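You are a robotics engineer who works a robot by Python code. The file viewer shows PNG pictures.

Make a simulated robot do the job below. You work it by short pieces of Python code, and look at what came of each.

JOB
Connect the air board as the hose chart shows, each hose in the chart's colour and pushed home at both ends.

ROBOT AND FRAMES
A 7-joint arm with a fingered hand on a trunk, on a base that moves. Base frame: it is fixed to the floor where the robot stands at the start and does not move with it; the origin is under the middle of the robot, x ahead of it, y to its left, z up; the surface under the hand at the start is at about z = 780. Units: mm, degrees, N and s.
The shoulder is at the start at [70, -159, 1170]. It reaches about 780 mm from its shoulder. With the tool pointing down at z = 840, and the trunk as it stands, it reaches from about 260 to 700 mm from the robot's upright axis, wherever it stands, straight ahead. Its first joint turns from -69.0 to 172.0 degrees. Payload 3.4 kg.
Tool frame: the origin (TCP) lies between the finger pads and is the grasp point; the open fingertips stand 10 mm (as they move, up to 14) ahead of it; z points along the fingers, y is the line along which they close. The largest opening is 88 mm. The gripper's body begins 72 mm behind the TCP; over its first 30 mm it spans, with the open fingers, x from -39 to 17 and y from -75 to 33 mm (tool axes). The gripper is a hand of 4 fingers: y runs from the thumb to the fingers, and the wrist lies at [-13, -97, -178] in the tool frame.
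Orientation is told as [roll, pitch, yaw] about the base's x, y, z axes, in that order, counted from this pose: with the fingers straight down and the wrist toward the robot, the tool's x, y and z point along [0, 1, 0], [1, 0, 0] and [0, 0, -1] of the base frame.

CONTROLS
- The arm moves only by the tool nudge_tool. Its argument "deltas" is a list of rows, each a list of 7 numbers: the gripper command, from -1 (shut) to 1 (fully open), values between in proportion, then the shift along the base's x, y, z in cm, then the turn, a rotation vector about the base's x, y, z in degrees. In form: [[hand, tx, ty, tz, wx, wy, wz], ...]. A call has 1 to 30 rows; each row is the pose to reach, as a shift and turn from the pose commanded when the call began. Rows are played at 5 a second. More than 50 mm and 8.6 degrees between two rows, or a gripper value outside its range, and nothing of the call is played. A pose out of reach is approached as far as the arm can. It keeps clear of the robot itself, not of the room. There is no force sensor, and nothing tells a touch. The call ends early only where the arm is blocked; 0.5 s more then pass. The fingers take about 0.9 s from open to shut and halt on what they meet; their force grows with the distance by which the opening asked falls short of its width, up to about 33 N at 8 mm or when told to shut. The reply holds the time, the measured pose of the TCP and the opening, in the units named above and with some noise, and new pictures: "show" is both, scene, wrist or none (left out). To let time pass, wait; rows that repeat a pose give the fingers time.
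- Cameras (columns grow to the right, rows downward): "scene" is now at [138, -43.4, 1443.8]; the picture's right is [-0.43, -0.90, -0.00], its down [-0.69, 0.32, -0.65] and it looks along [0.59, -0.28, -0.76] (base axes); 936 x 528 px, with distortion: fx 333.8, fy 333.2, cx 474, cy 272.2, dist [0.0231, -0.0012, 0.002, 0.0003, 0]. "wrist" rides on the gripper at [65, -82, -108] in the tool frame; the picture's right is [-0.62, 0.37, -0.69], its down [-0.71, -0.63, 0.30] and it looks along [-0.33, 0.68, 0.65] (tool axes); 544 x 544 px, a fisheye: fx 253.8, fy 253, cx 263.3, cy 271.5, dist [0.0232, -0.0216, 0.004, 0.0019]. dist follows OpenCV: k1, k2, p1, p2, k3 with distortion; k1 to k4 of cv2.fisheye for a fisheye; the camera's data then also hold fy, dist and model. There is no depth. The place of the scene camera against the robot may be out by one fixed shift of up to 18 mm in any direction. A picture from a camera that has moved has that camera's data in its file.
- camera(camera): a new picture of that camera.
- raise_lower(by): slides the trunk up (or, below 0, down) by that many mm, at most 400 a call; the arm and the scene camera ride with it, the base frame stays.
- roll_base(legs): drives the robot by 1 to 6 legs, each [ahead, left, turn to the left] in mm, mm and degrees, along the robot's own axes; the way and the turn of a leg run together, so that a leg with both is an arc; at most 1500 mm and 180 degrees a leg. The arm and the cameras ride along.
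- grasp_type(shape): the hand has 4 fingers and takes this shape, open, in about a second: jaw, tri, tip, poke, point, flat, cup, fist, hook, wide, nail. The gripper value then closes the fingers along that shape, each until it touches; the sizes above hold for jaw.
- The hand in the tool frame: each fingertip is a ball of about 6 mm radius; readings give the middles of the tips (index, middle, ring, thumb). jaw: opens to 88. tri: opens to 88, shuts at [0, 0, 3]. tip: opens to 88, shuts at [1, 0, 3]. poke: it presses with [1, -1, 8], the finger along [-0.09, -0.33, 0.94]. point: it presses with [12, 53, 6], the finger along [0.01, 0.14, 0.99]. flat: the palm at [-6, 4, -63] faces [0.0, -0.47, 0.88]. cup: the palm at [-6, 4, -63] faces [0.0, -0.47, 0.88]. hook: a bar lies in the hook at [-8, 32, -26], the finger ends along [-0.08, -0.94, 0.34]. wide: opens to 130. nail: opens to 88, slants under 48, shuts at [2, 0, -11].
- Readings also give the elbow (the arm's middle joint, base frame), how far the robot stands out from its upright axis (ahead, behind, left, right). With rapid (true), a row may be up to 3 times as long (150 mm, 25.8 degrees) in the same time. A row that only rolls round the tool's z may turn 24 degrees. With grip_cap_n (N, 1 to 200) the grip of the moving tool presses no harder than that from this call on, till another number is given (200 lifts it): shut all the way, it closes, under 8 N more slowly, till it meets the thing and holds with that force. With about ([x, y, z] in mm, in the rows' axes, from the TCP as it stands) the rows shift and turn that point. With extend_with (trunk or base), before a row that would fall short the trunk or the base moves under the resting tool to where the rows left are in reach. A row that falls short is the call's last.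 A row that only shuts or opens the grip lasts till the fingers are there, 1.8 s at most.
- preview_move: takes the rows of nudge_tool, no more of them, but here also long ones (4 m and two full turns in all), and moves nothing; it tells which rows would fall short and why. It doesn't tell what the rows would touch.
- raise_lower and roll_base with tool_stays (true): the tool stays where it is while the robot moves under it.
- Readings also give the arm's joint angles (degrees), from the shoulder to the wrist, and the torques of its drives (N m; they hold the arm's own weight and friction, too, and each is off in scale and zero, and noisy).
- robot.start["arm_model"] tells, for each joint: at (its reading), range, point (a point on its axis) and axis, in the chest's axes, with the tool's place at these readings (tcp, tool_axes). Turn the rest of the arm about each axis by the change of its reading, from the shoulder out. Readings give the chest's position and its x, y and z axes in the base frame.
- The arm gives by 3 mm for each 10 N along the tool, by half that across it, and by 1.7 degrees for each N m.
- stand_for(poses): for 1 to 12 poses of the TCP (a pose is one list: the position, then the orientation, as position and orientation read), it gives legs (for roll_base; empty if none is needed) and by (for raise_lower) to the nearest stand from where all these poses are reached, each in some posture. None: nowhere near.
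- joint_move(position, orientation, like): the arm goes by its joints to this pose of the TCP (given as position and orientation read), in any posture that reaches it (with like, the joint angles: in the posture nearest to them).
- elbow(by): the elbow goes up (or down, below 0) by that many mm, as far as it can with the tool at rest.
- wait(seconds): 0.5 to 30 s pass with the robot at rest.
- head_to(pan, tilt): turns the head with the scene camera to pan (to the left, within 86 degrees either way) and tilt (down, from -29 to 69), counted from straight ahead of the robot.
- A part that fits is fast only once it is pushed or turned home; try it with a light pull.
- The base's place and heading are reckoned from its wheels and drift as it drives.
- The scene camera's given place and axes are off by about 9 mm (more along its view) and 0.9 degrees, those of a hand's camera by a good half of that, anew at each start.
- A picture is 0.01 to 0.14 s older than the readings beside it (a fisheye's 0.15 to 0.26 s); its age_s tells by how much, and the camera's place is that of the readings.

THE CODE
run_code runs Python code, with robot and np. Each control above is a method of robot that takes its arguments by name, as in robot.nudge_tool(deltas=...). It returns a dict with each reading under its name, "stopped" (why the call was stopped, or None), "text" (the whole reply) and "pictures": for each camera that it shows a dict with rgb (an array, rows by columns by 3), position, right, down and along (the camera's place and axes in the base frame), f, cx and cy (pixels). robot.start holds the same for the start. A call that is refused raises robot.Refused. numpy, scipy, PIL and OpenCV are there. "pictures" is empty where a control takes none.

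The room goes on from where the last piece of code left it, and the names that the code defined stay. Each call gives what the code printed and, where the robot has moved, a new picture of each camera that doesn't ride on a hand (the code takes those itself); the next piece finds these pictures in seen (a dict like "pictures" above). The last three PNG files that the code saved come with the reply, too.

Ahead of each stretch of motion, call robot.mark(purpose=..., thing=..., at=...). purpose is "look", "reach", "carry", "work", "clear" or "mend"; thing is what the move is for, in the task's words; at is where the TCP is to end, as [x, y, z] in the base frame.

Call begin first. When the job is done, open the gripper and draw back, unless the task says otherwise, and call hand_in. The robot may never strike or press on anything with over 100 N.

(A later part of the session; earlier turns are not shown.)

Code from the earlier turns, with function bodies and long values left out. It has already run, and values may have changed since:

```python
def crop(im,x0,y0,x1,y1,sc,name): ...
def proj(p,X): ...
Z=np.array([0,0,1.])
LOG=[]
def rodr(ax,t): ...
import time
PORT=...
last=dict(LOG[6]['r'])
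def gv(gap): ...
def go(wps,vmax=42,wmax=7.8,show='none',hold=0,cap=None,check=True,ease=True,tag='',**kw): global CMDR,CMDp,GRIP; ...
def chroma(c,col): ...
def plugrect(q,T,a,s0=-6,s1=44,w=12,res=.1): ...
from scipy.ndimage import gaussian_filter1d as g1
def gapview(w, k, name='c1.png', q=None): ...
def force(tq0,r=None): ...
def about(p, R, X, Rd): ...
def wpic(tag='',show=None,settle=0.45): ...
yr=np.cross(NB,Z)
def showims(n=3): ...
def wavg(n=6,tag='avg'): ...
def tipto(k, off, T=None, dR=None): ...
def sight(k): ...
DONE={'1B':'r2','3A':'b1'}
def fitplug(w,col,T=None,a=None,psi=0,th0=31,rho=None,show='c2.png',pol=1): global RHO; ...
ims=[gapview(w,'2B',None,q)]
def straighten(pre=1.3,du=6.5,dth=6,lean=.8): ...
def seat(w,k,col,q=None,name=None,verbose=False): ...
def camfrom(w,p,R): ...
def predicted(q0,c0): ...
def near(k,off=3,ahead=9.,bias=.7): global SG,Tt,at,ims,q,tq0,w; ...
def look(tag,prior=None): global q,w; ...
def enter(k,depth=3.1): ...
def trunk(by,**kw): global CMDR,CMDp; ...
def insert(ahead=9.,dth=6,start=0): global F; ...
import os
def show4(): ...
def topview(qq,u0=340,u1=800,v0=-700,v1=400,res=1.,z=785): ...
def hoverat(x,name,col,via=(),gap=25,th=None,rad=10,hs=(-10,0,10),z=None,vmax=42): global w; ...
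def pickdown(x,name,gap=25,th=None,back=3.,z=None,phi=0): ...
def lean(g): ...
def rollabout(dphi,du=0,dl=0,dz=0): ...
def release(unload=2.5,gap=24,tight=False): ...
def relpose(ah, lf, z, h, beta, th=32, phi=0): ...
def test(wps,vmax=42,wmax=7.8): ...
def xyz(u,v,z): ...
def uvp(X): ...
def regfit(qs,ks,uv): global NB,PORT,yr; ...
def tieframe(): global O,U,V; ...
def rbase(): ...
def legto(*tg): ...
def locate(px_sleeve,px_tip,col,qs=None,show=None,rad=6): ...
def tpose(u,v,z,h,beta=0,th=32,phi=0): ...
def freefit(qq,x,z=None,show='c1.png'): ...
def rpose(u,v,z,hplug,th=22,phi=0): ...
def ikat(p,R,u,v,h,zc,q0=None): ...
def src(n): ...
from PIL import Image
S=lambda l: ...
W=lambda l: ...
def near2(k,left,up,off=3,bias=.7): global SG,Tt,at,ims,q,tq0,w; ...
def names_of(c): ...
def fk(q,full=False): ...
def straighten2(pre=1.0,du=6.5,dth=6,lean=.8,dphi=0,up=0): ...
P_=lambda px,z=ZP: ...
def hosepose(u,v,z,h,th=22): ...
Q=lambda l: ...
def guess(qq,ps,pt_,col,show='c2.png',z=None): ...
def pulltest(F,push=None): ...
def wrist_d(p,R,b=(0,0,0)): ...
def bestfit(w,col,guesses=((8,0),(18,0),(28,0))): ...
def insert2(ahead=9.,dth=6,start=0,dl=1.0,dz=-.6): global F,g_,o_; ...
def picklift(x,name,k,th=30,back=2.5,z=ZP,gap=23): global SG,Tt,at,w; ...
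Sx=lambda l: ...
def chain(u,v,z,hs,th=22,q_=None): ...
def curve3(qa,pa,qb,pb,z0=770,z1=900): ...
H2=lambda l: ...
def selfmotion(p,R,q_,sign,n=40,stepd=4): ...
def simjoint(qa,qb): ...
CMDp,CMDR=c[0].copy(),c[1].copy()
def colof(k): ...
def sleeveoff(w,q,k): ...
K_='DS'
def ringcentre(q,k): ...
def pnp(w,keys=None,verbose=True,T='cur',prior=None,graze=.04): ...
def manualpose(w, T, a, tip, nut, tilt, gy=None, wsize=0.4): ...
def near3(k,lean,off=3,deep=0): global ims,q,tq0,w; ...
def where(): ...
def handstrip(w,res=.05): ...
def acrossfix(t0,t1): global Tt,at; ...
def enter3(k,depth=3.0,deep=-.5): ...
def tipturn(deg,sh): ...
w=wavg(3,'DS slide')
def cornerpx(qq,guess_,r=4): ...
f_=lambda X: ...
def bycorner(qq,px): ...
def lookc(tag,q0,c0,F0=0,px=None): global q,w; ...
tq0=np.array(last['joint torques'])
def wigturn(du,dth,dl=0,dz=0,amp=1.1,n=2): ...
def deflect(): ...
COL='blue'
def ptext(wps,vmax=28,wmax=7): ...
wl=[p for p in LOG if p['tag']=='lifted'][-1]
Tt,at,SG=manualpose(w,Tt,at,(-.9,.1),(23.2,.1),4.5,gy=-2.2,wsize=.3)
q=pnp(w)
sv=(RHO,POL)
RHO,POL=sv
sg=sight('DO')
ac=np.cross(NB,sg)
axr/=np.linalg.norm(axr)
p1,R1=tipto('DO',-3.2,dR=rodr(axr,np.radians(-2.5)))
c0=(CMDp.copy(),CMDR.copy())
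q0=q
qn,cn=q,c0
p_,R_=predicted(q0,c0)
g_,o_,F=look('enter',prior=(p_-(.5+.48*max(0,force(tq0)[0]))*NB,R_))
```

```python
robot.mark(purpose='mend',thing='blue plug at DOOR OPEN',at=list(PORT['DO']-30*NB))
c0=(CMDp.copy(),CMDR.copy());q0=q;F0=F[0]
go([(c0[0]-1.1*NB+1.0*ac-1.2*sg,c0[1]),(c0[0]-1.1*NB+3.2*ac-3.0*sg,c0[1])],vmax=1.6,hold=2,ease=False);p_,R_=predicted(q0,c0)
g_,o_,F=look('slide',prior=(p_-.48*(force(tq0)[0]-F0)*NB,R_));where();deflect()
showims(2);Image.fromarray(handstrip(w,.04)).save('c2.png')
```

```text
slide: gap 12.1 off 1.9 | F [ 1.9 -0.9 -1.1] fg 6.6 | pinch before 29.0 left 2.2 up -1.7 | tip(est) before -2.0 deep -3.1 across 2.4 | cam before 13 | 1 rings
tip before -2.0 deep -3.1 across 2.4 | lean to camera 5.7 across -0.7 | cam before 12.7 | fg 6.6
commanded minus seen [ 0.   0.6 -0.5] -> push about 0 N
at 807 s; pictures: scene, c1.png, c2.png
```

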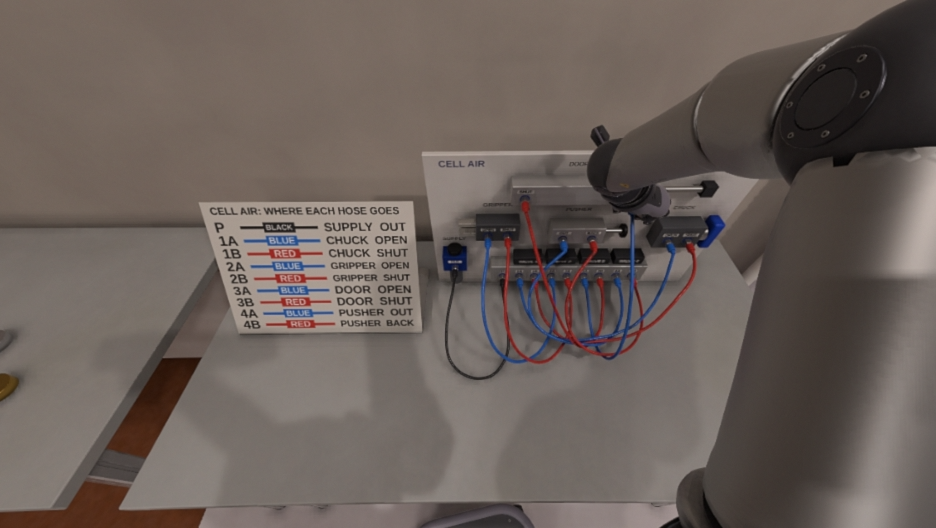

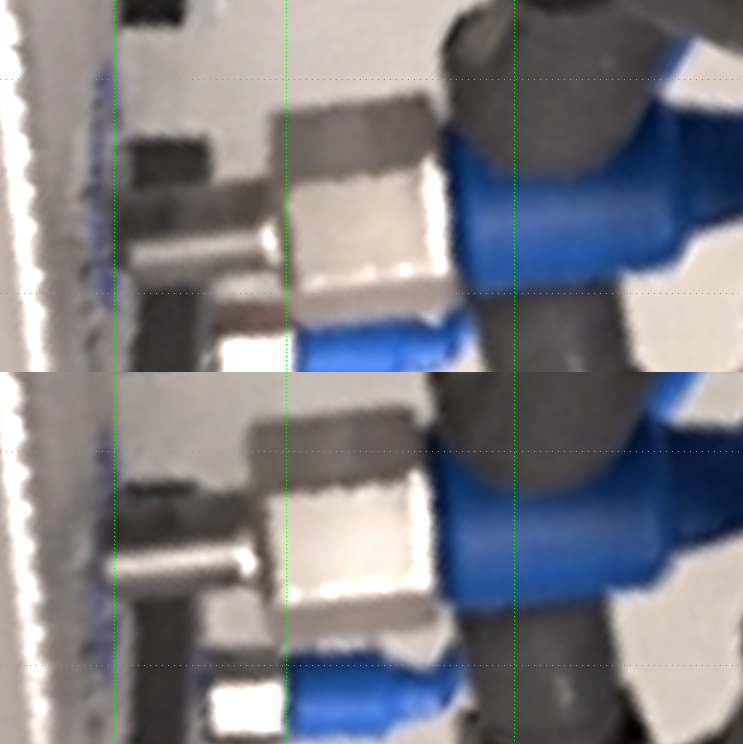

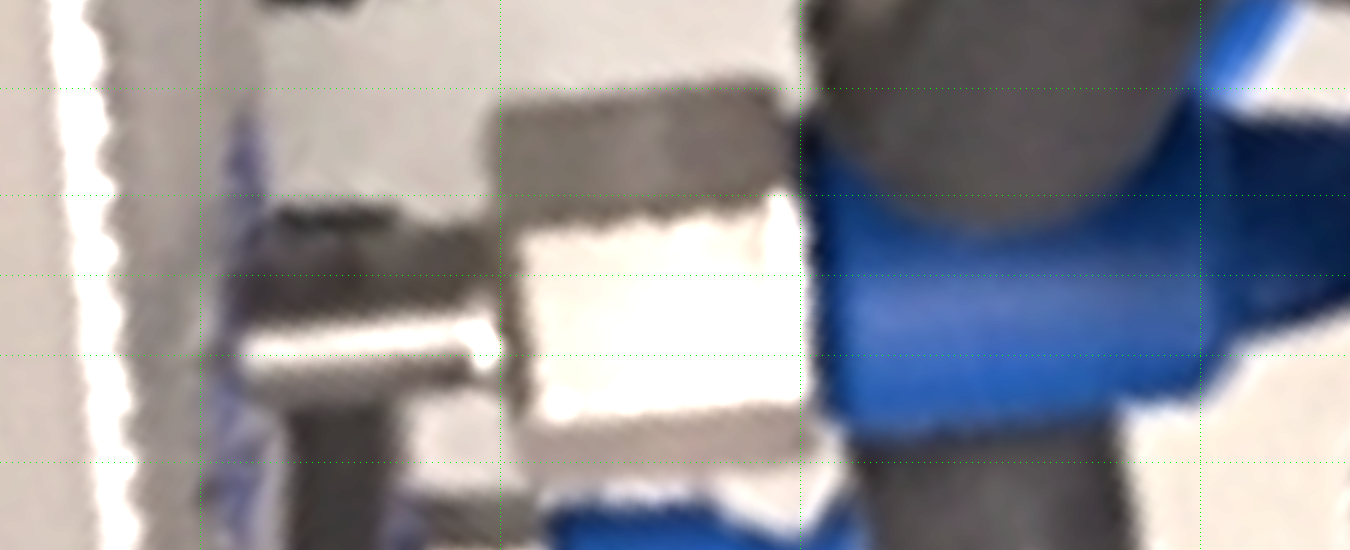

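```python
acrossfix(-2.0,.5);where()
robot.mark(purpose='work',thing='push the blue plug home in DO',at=list(PORT['DO']-19*NB))
c0=(CMDp.copy(),CMDR.copy());q0=q;F0=F[0];X=CMDp+CMDR@Tt
axr=np.cross(-ac,NB);axr/=np.linalg.norm(axr)
wps=[tipturn(2.0,1.2*NB),tipturn(4.2,3.0*NB+.4*ac),tipturn(4.8,5.2*NB),tipturn(4.8,7.0*NB+.4*ac)]
go(wps,vmax=2.3,wmax=2.2,hold=2,ease=False);p_,R_=predicted(q0,c0)
g_,o_,F=look('square',prior=(p_-.48*(force(tq0)[0]-F0)*NB,R_));where();deflect()
showims(2);Image.fromarray(handstrip(w,.04)).save('c2.png')
```

```text
tip before -2.0 deep -3.1 across 0.4 | lean to camera 5.6 across -5.3 | cam before 12.7 | fg 6.6
square: gap 6.6 off 0.8 | F [ 4.6  0.1 -1. ] fg 6.7 | pinch before 24.0 left 0.7 up -0.5 | tip(est) before -7.0 deep -3.0 across 0.6 | cam before 8 | 1 rings
tip before -7.0 deep -3.0 across 0.6 | lean to camera 5.6 across -0.5 | cam before 7.6 | fg 6.7
commanded minus seen [ 2.1  0.8 -0.6] -> push about 4 N
at 808 s; pictures: scene, c1.png, c2.png
```

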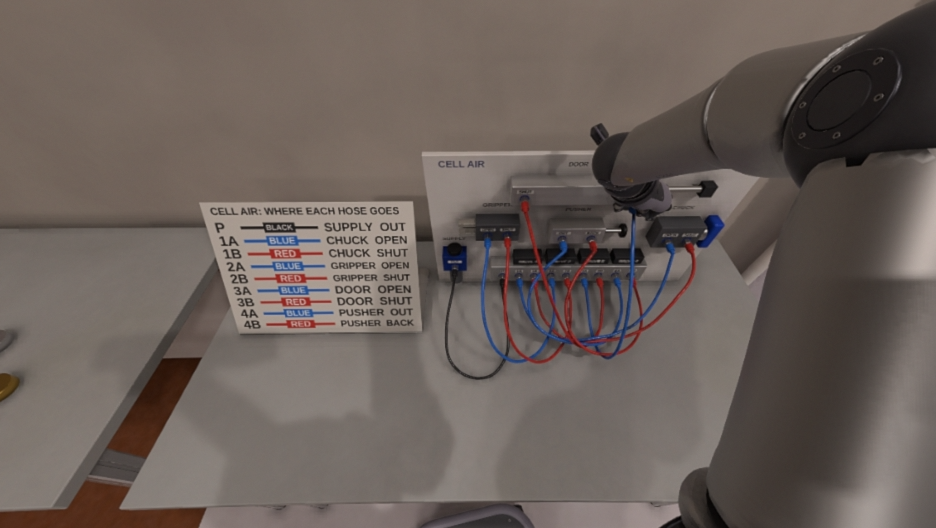

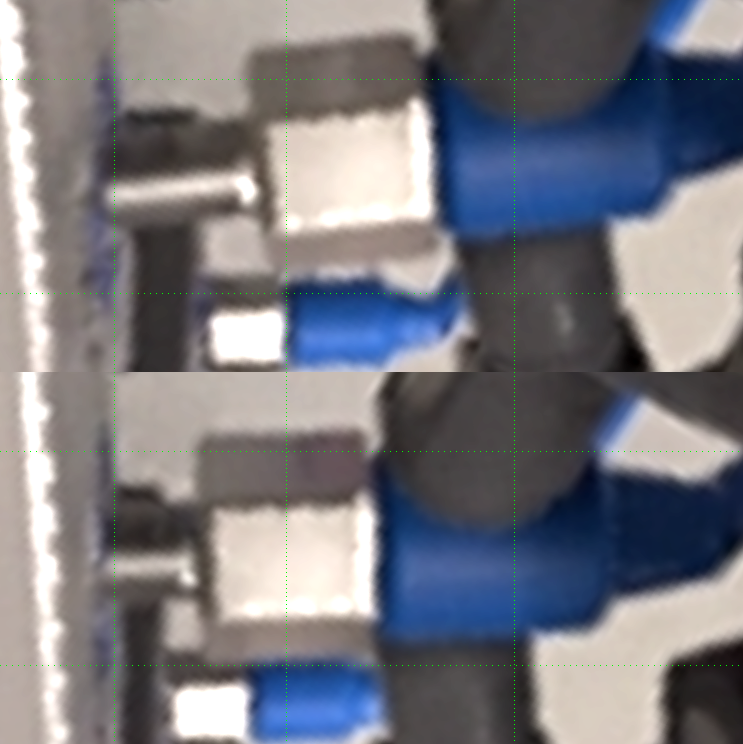

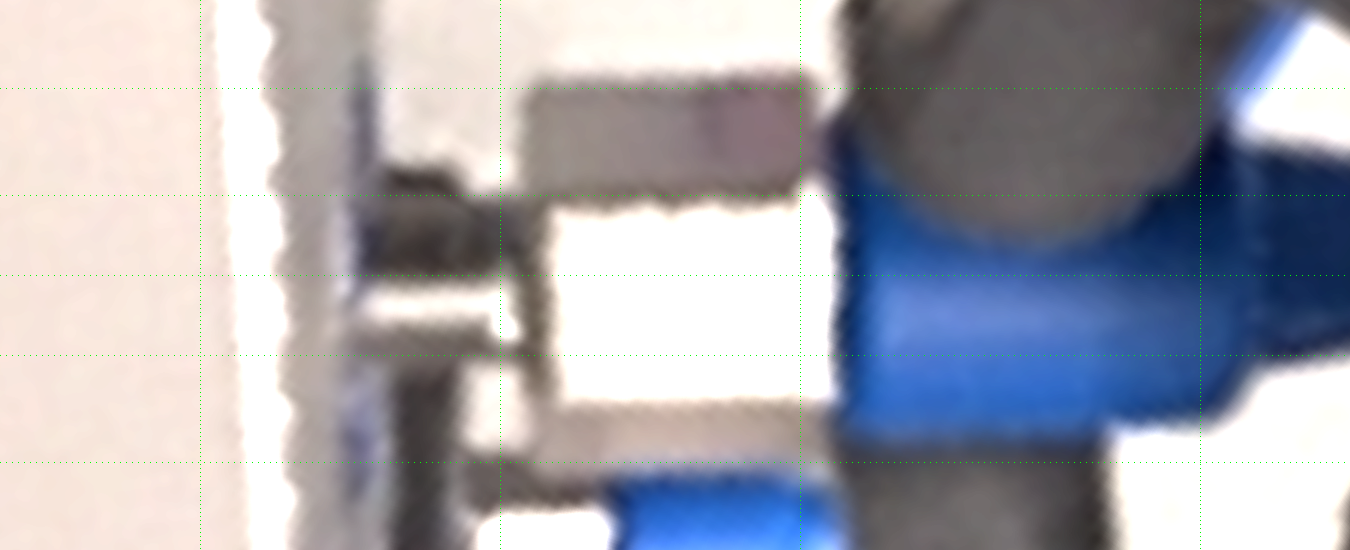

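```python
c0=(CMDp.copy(),CMDR.copy());q0=q;F0=F[0]
wigturn(10.2,8,dl=0,dz=0,amp=1.1,n=2);p_,R_=predicted(q0,c0)
g_,o_,F=look('wig',prior=(p_-.48*(force(tq0)[0]-F0)*NB,R_));deflect()
showims(2)
if os.path.exists('c2.png'): os.remove('c2.png')
```

```text
wig: gap 4.2 off -1.1 | F [16.4  1.8  1. ] fg 8.1 | pinch before 19.6 left -1.2 up 0.5 | tip(est) before -10.7 deep -6.5 across -3.3 | cam before 21 | 2 rings
commanded minus seen [ 7.9  2.8 -1.6] -> push about 15 N
at 810 s; pictures: scene, c1.png
```

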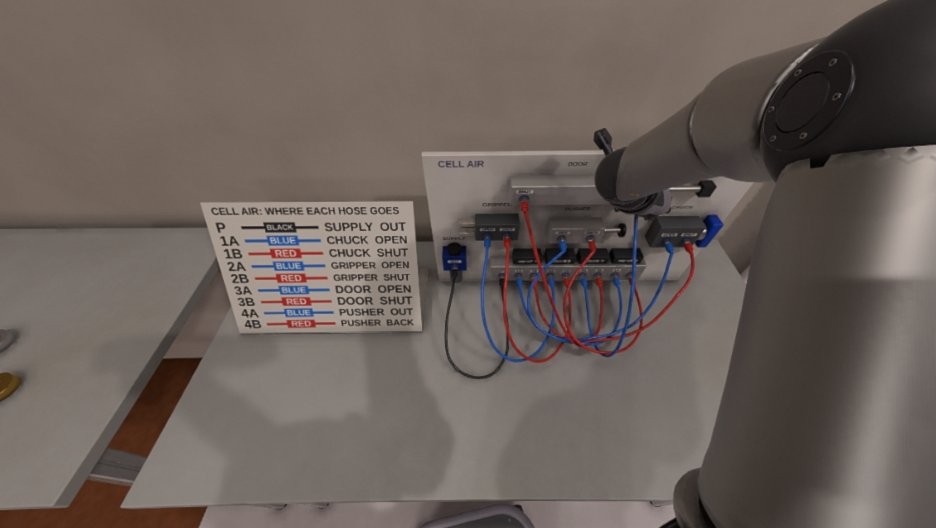

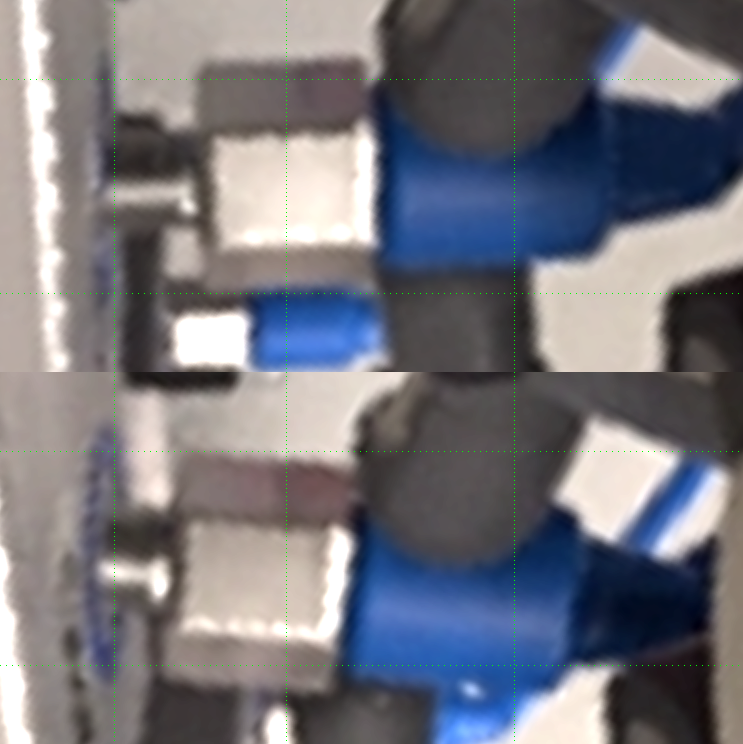

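```python
c0=(CMDp.copy(),CMDR.copy());q0=q;F0=F[0]
wigturn(0,0,dl=1.7,dz=-1.6,amp=1.1,n=2);p_,R_=predicted(q0,c0)
g_,o_,F=look('wig',prior=(p_-.48*(force(tq0)[0]-F0)*NB,R_));deflect()
showims(2);print(last['fingertips'][0],last['fingertips'][3])
```

```text
wig: gap 4.3 off -0.7 | F [17.2  4.9 -2. ] fg 8.3 | pinch before 19.4 left -0.6 up -0.3 | tip(est) before -10.9 deep -6.3 across -2.5 | cam before 21 | 3 rings
commanded minus seen [ 7.6  4.  -2.5] -> push about 15 N
[5.2, 9.3, -10.3] [-0.2, -11.7, -13.0]
at 812 s; pictures: scene, c1.png
```

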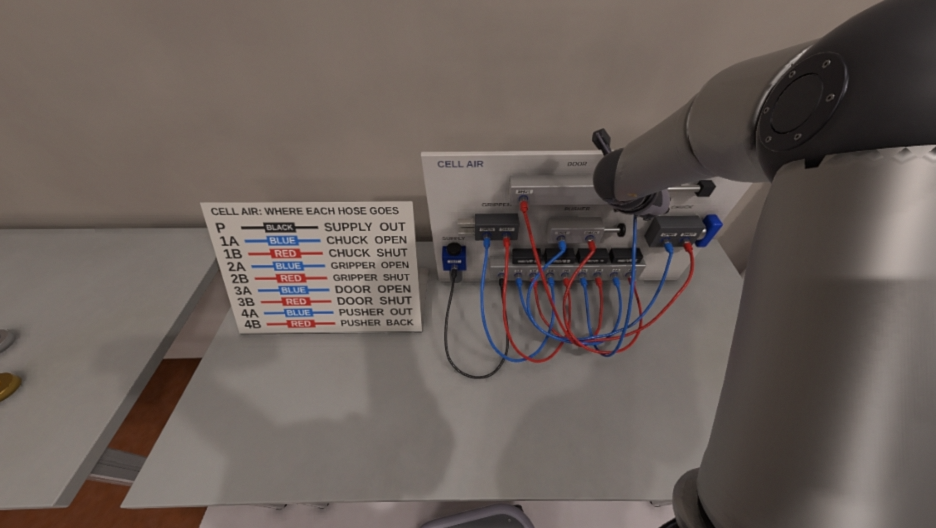

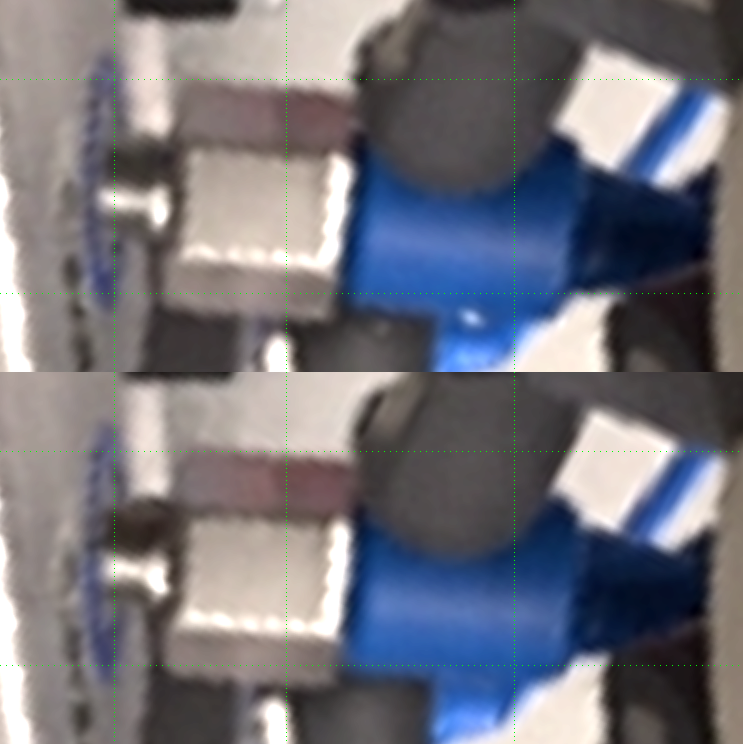

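```python
c0=(CMDp.copy(),CMDR.copy());q0=q;F0=F[0]
X=CMDp+CMDR@(Tt-SG*at);p1,R1=about(CMDp,CMDR,X,rodr(Z,np.radians(-5)))
go([(p1-5*NB+.9*Z,R1)],vmax=3,wmax=2.5,ease=False,hold=1);print('eased',force(tq0),last['fingertips'][0],last['fingertips'][3])
wigturn(7.0,0,dl=.8,dz=0,amp=1.2,n=2);p_,R_=predicted(q0,c0)
g_,o_,F=look('wig',prior=(p_-.48*(force(tq0)[0]-F0)*NB,R_));deflect()
showims(2);print(last['fingertips'][0],last['fingertips'][3])
```

```text
eased [6.4 3.2 0.7] [6.5, 8.9, -9.9] [0.5, -11.6, -13.2]
wig: gap 0.3 off -0.8 | F [12.   3.7 -0.3] fg 7.6 | pinch before 15.2 left 1.1 up -0.1 | tip(est) before -15.2 deep -5.8 across -3.4 | cam before 9 | 1 rings
commanded minus seen [ 5.4  3.  -1.8] -> push about 10 N
[6.5, 8.9, -9.9] [0.7, -11.0, -12.6]
at 815 s; pictures: scene, c1.png
```

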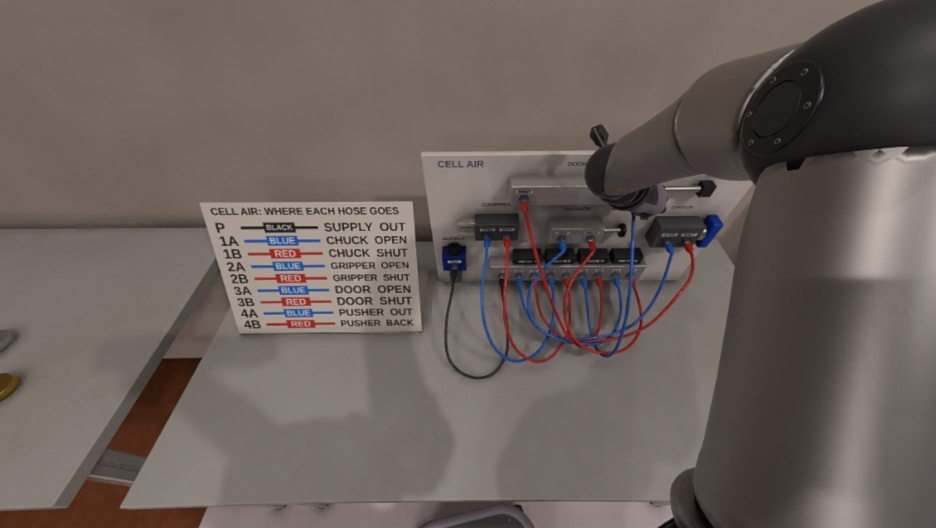

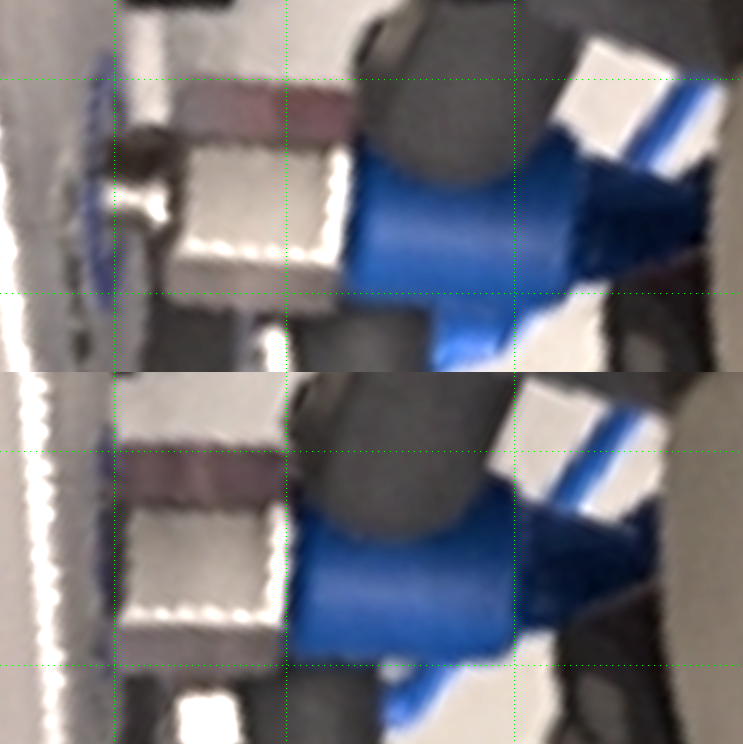

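```python
c0=(CMDp.copy(),CMDR.copy());q0=q;F0=F[0]
go([(c0[0]+2.2*NB-.6*yr,CMDR),(c0[0]+2.2*NB-.6*yr+.01*Z,CMDR)],vmax=4,ease=False,hold=1);p_,R_=predicted(q0,c0)
look('pressed',prior=(p_-.48*(force(tq0)[0]-F0)*NB,R_))
go([(c0[0]-(12*.47+4.2)*NB+2.2*yr+1.2*Z,CMDR)],vmax=5,hold=2,ease=False);p_,R_=predicted(qn,cn)
g_,o_,F=look('pull',prior=(p_-.48*(force(tq0)[0])*NB,R_));deflect()
showims(3)
```

```text
pressed: gap 0.3 off -0.6 | F [16.   3.7  0.9] fg 7.7 | pinch before 15.2 left 1.5 up 0.1 | tip(est) before -15.2 deep -6.1 across -3.2 | cam before 8 | 1 rings
pull: gap 0.1 off -0.8 | F [-0.9  1.4  0.6] fg 7.0 | pinch before 16.9 left 1.2 up -0.1 | tip(est) before -13.5 deep -6.0 across -3.3 | cam before 11 | 1 rings
commanded minus seen [-2.7  0.5 -0.6] -> push about -5 N
at 816 s; pictures: scene, c1.png
```

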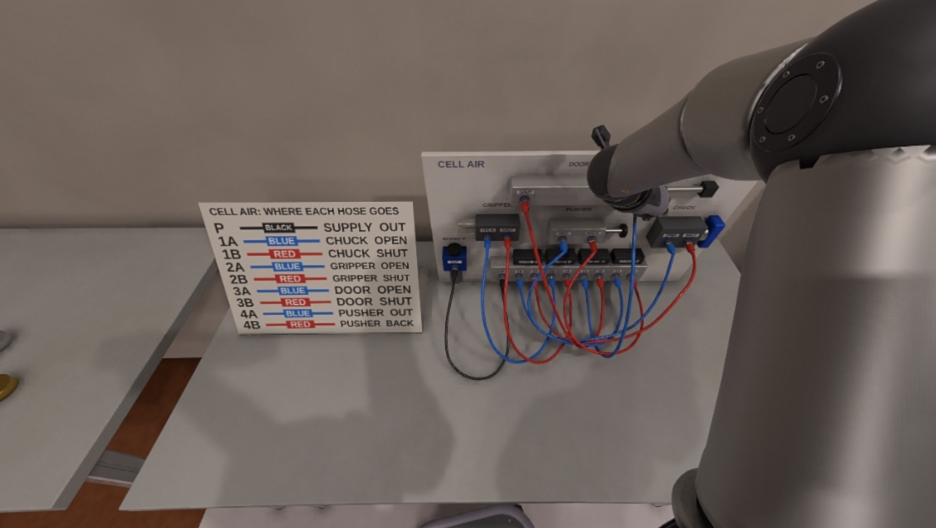

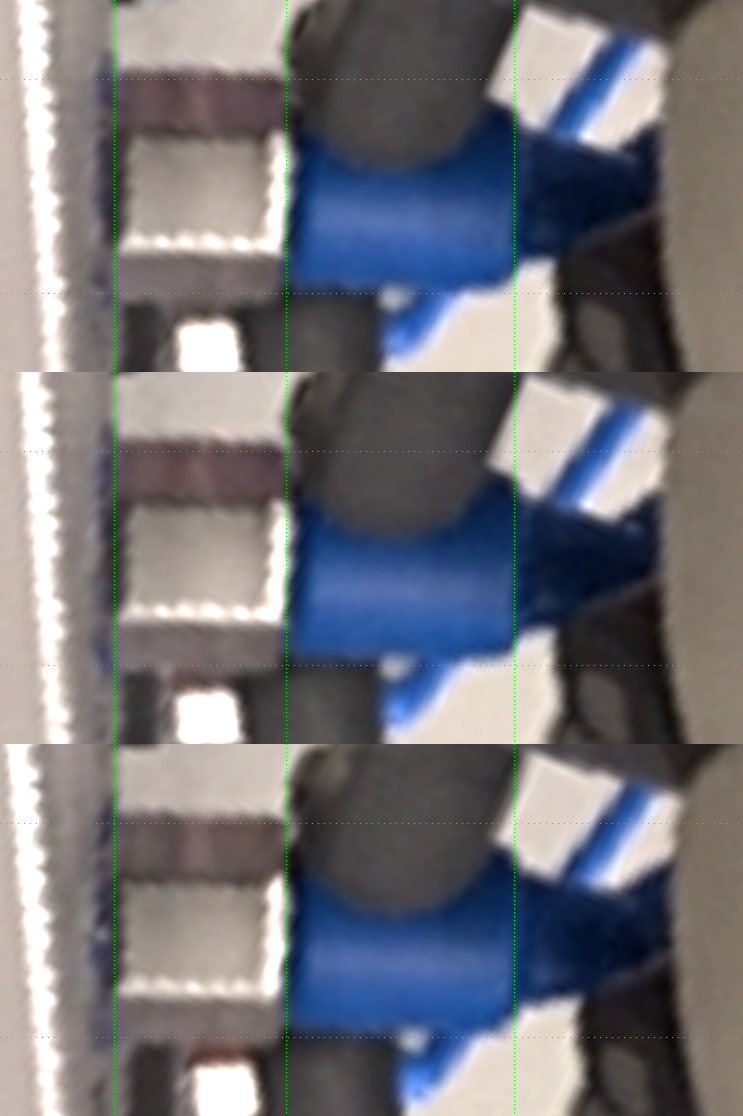

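```python
go([(CMDp-2.4*NB+.5*yr,CMDR)],vmax=5,hold=2,ease=False);p_,R_=predicted(qn,cn)
g_,o_,F=look('pull2',prior=(p_-.48*(force(tq0)[0]-3)*NB,R_));deflect()
showims(2)
```

```text
pull2: gap 0.3 off -0.1 | F [-5.8  0.5  0.5] fg 6.5 | pinch before 17.9 left 1.2 up -0.6 | tip(est) before -12.5 deep -5.4 across -2.9 | cam before 11 | 1 rings
commanded minus seen [-4. -0. -0.] -> push about -8 N
at 817 s; pictures: scene, c1.png
```

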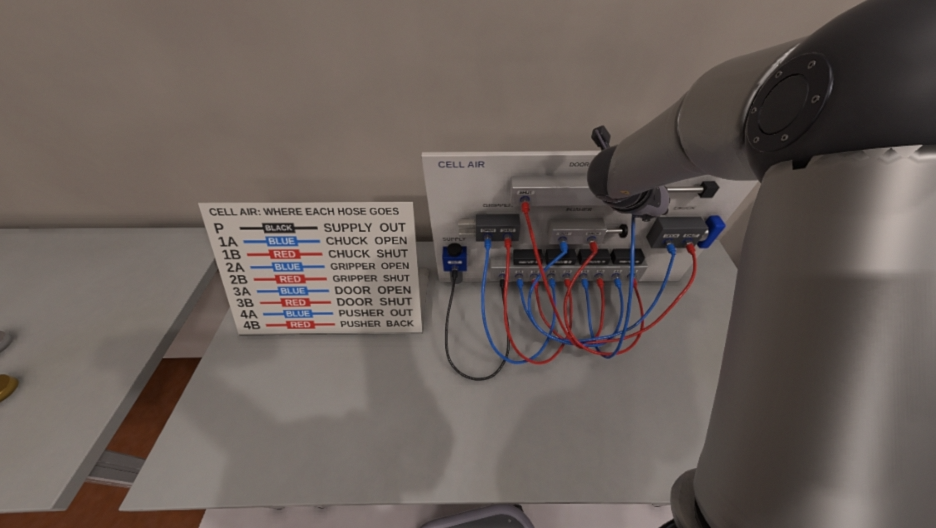

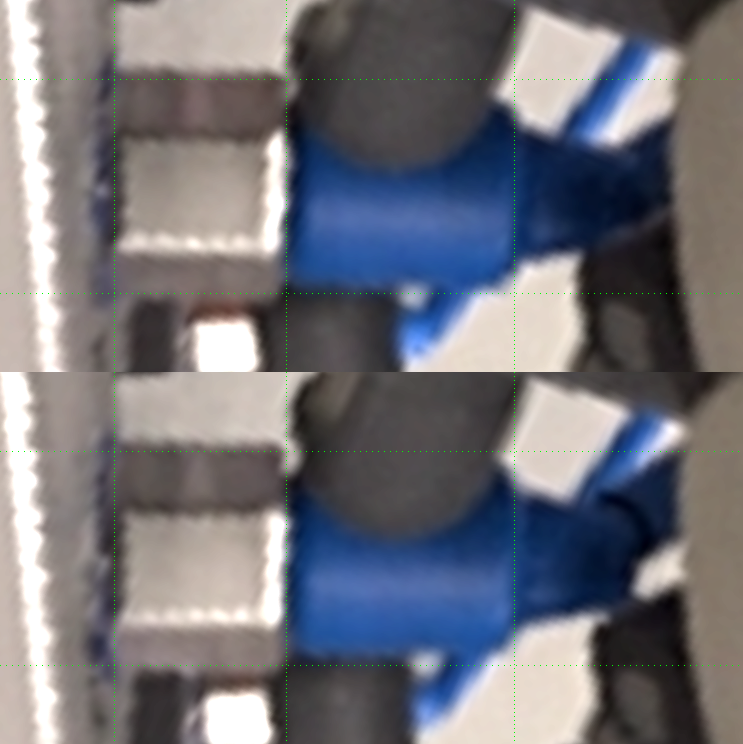

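```python
DONE['DO']='b1'
out=release(unload=3.8,gap=26)
go(out,vmax=20,hold=2)
w=wavg(6,'check');q=pnp(w,T=None);print(uvp(q['position']))
def sheet(w,q,ks,name):
    t=[]
    for k in ks:
        im=Image.fromarray(gapview(w,k,None,q)[:,:520]).resize((390,279),Image.LANCZOS);ImageDraw.Draw(im).text((330,5),k,fill=(255,255,0));t.append(np.array(im))
        print(k,'gap %.1f'%seat(w,k,colof(k),q)[0],end='; ')
    while len(t)%4: t.append(np.zeros_like(t[0]))
    Image.fromarray(np.vstack([np.hstack(t[i:i+4]) for i in range(0,len(t),4)])).save(name);print()
from PIL import ImageDraw
sheet(w,q,['DO','CO','CS','PB','PO','4B','4A','3B','3A','2B','2A','1B'],'c1.png')
crop(w['rgb'],0,0,544,544,2,'w0.png')
```

```text
pnp PO 0.91 (0.2,-0.1) PB 0.91 (0.1,-0.0) DO 0.86 (-0.1,0.1) | d [-1.2  -0.18 -0.7 ] [-0.    0.16  0.  ]
[ 759.1 -182.2 1238.2]
DO gap 0.5; CO gap 0.3; CS gap 0.2; PB gap -0.1; PO gap 0.0; 4B gap 1.6; 4A gap 0.8; 3B gap 0.9; 3A gap 13.9; 2B gap 0.9; 2A gap 0.3; 1B gap 0.8;
at 820 s; pictures: scene, c1.png, w0.png
```

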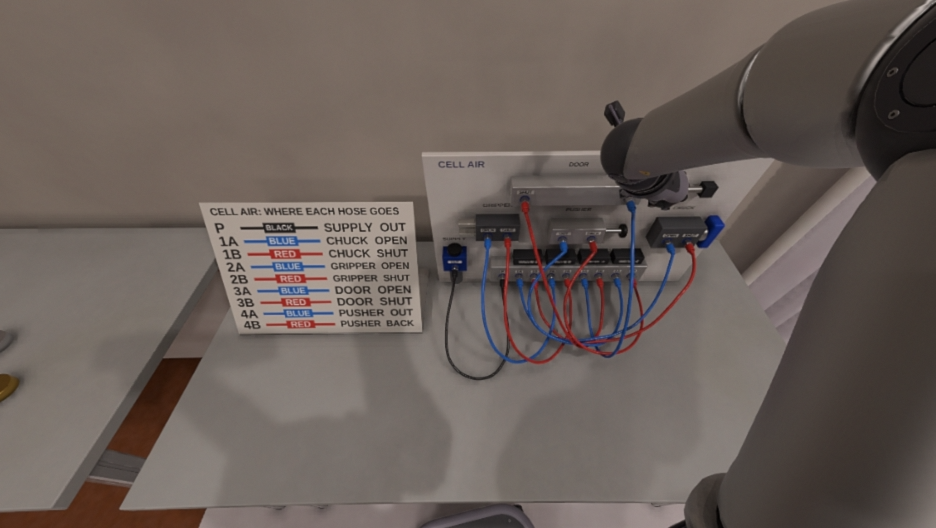

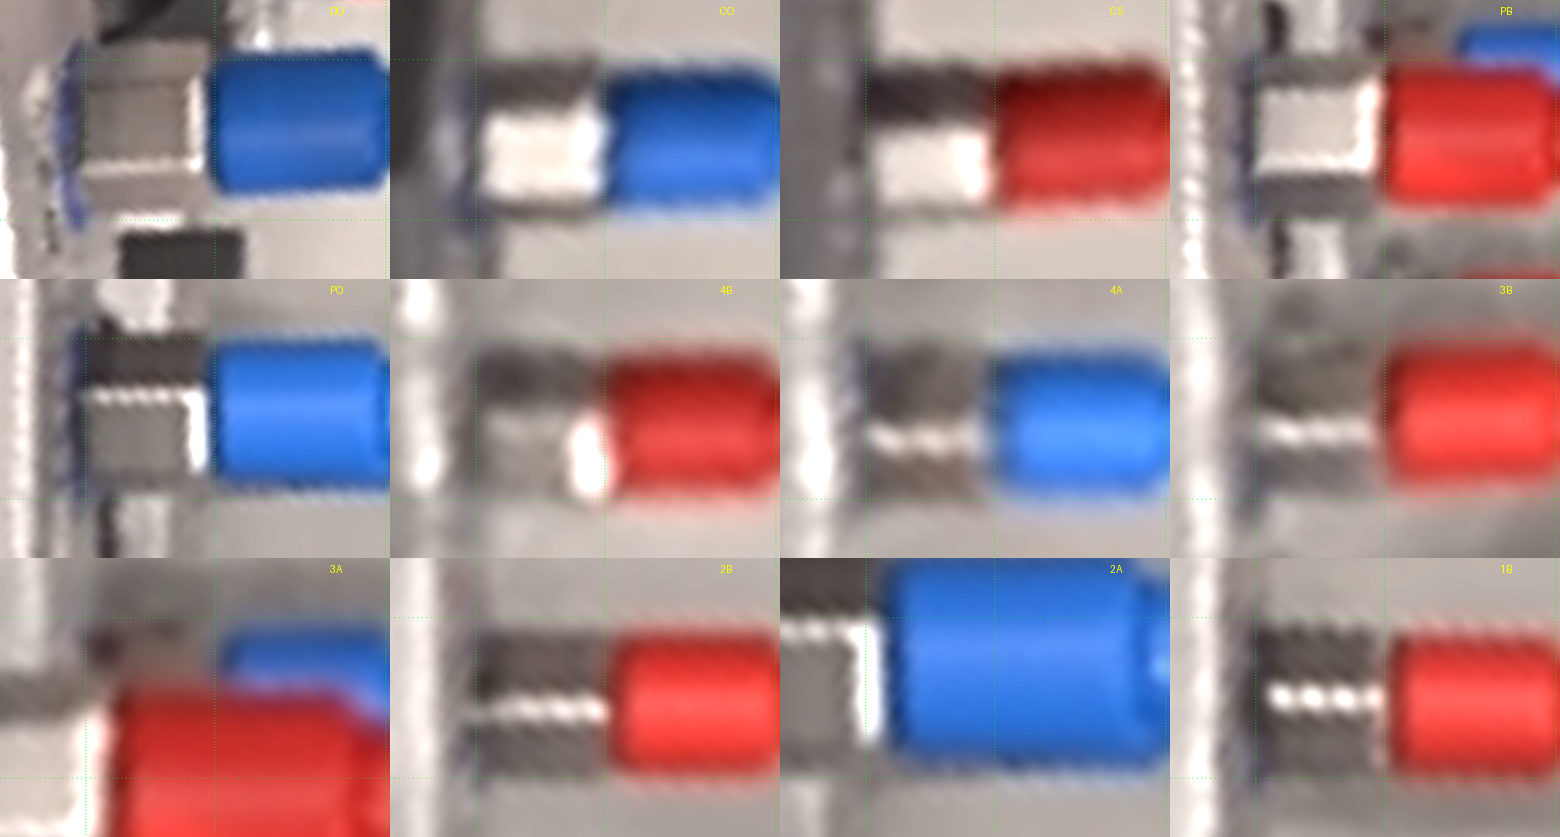

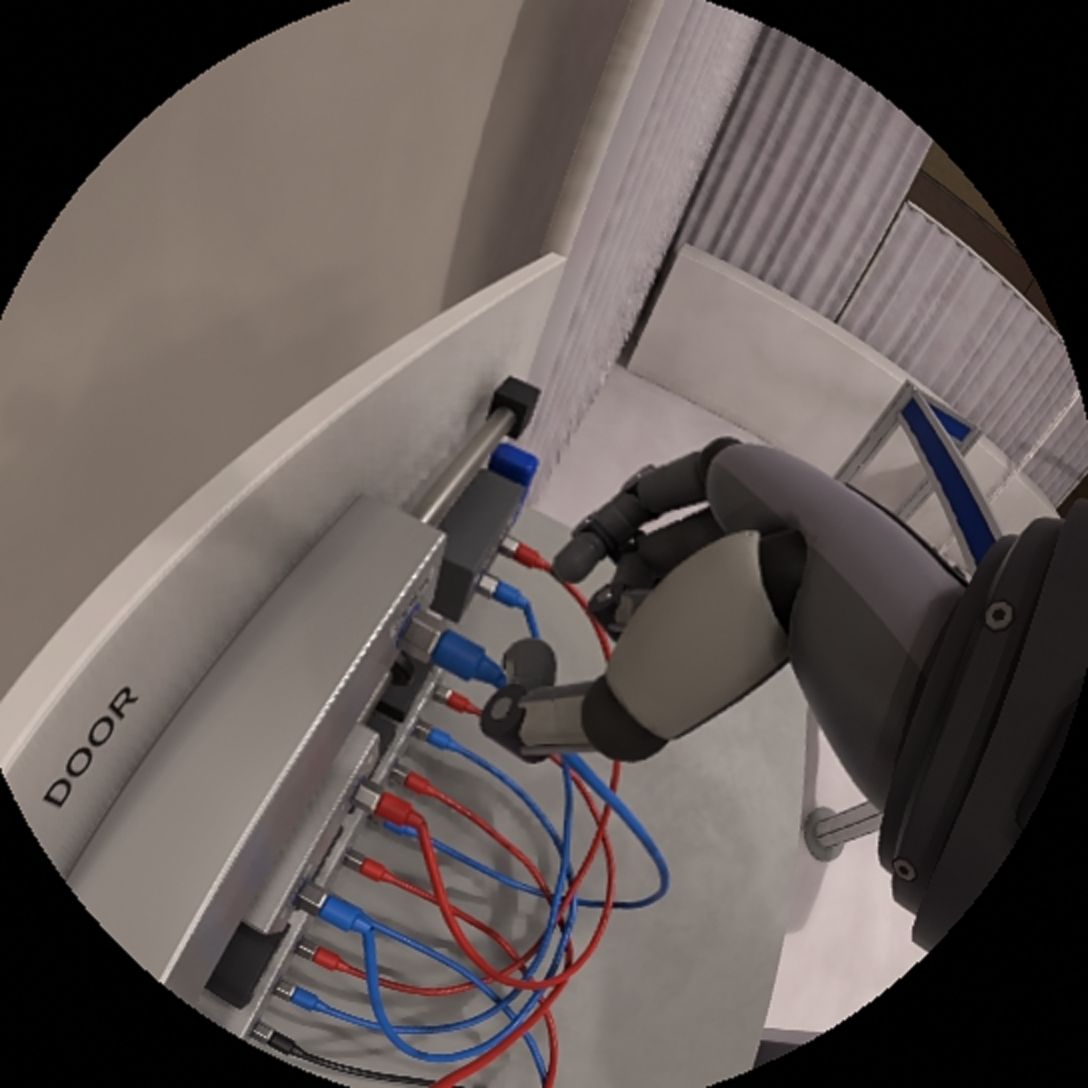

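```python
def gap2(q,k):
    res=.1;c=plugrect(q,PORT[k],NB,4,24,4,res).astype(np.float32);C=chroma(c,colof(k)).mean(0);s_=np.arange(4,24,res)[:len(C)]
    g=g1(C,6,order=1);m=(s_>8)&(s_<20);return s_[m][g[m].argmax()]-12
Ksave=K_
for tag,k0 in (('PB stand','PB'),('PO stand','PO'),('DS back','DS'),('DO stand','DO'),('check','DO')):
    p=[p for p in LOG if p['tag']==tag][-1];K_=k0;qq=pnp(p,T=None,verbose=False)
    o=[]
    for k in PORT:
        d=PORT[k]-qq['position'];D=np.linalg.norm(d);uv=proj(qq,[PORT[k]-15*NB])[0]
        if np.hypot(uv[0]-263,uv[1]-271)<268 and k!=k0: o.append('%s %.1f'%(k,gap2(qq,k)))
    print(tag,'|',', '.join(o))
K_='CS';t=[]
for i,p in enumerate(LOG):
    if str(p['tag']).startswith('CS ') and ('wig' in p['tag'] or 'pull' in p['tag']):
        qq=pnp(p,T=None,verbose=False);t.append(gapview(p,'CS',None,qq));print(i,p['tag'],'%.1f'%gap2(qq,'CS'),np.round(p['r']['joint torques'],1),uvp(np.array(p['r']['position'])),p['r']['finger_gap'])
K_=Ksave;Image.fromarray(np.vstack([np.hstack(t[:2]),np.hstack(t[2:4])])).save('c1.png')
```

```text
PB stand | 1A -0.4, 1B 0.1, 2A -0.7, 2B 0.3, 3A -0.0, 3B -0.3, 4A 5.2, 4B -0.3, PO 6.2, CO -0.2, CS -0.1, DO -0.7
PO stand | P -0.5, 1A -0.4, 1B 0.1, 2A -0.8, 2B 0.4, 3A 0.3, 3B -0.5, 4A 0.3, 4B -0.1, PB -0.5, CO 0.3, CS -0.1, DO 0.1
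DS back | P -0.3, 1A -3.9, 1B 0.7, 2A -0.4, 2B 0.9, 3A 0.8, 3B -3.7, 4A -0.2, 4B 7.3, SO -0.7, GO -0.3, GS -0.6, PO -2.5, PB -0.0, CO 0.7, CS 0.3, DO 8.0
DO stand | 1A -0.4, 1B -0.0, 2A -1.9, 2B -0.0, 3A -0.2, 3B -0.6, 4A -0.6, 4B -0.3, PO -0.8, PB -0.5, CO -0.0, CS -0.2
check | 1A 0.4, 1B 0.6, 2A 0.9, 2B 0.6, 3A 0.9, 3B -0.0, 4A 0.1, 4B 0.9, PO -0.3, PB -0.1, CO 0.6, CS 0.3
287 CS wig 0.2 [ 13.3 -10.4   4.1  -6.3  -0.3  -1.6   0.2] [ 782.  -430.2  957. ] 6.5
288 CS wig -0.2 [ 13.6 -10.3   4.2  -7.7  -0.6  -2.    0.3] [ 783.1 -430.6  957.4] 6.5
289 CS pull -0.1 [ 9.5 -6.8  1.7 -2.1  0.1  0.1 -0.1] [ 781.9 -429.   956.8] 6.1
291 CS pull2 -0.1 [ 8.5 -5.7  0.3 -2.4 -0.1  0.5 -0.1] [ 781.4 -429.2  956.7] 5.9
at 820 s; pictures: c1.png
```

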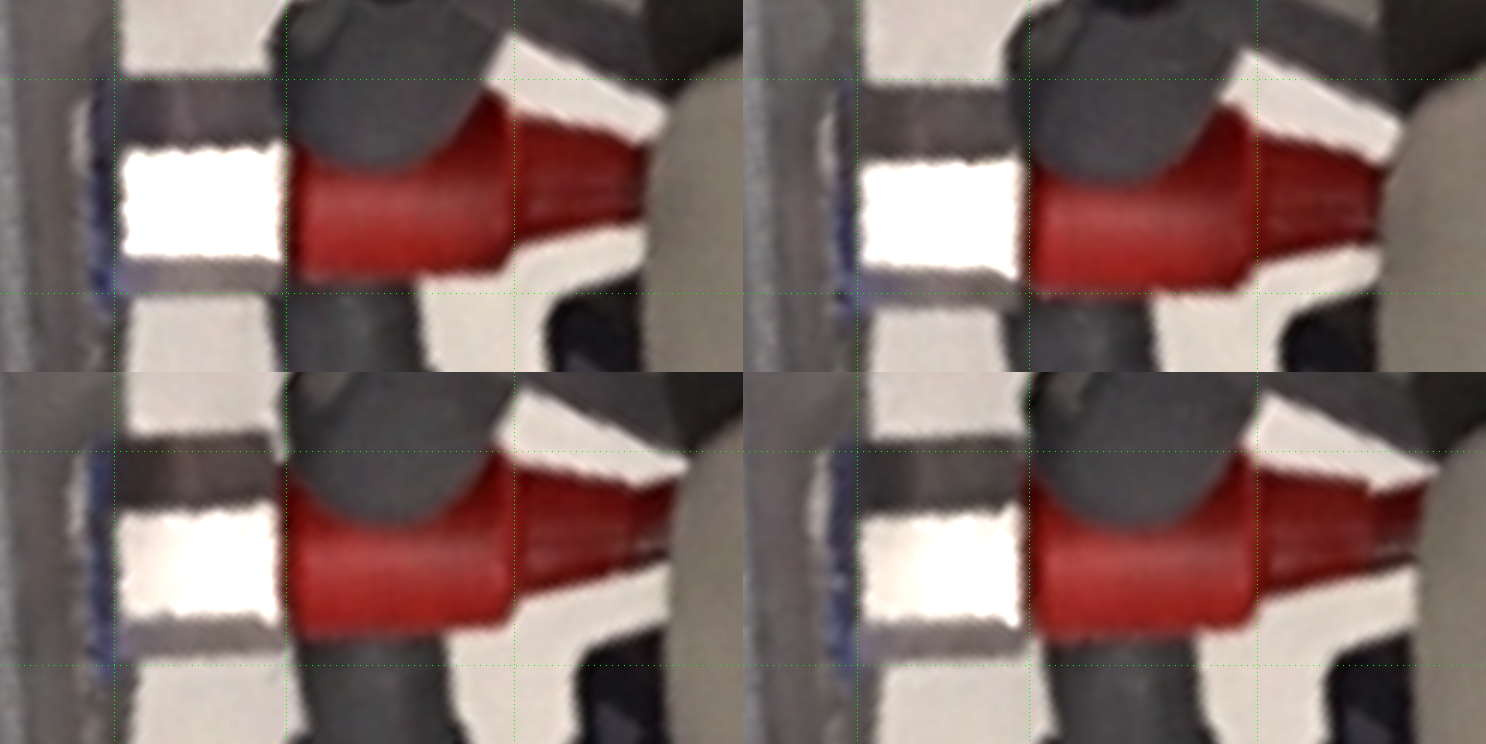

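```python
wps=[hosepose(680,-310,1150,-10,28)+(gv(45),),hosepose(570,-510,1120,-28,26)+(1.0,)]
print(test(wps))
robot.mark(purpose='clear',thing='air board',at=list(wps[-1][0]))
go(wps,hold=1);robot_last=last;print(last['finger_gap'],last['joint angles'],uvp(np.array(last['position'])))
time.sleep(1)
ps=[robot.camera(camera='scene')['pictures']['scene']['rgb'].astype(np.float32) for _ in range(8)]
im=np.clip(np.mean(ps,0)*1.35,0,255).astype(np.uint8)
crop(im,410,140,790,400,4,'c1.png');crop(im,190,190,430,345,4,'c2.png')
w=wpic('final',settle=0);crop(w['rgb'],0,0,544,544,2,'w0.png')
```

```text
(9, 'every row is in reach')
83.4 [159.8, 13.9, -52.6, 110.4, 120.0, 27.6, -42.7] [ 575.3 -512.3 1109.1]
at 822 s; pictures: scene, c1.png, c2.png, w0.png
```

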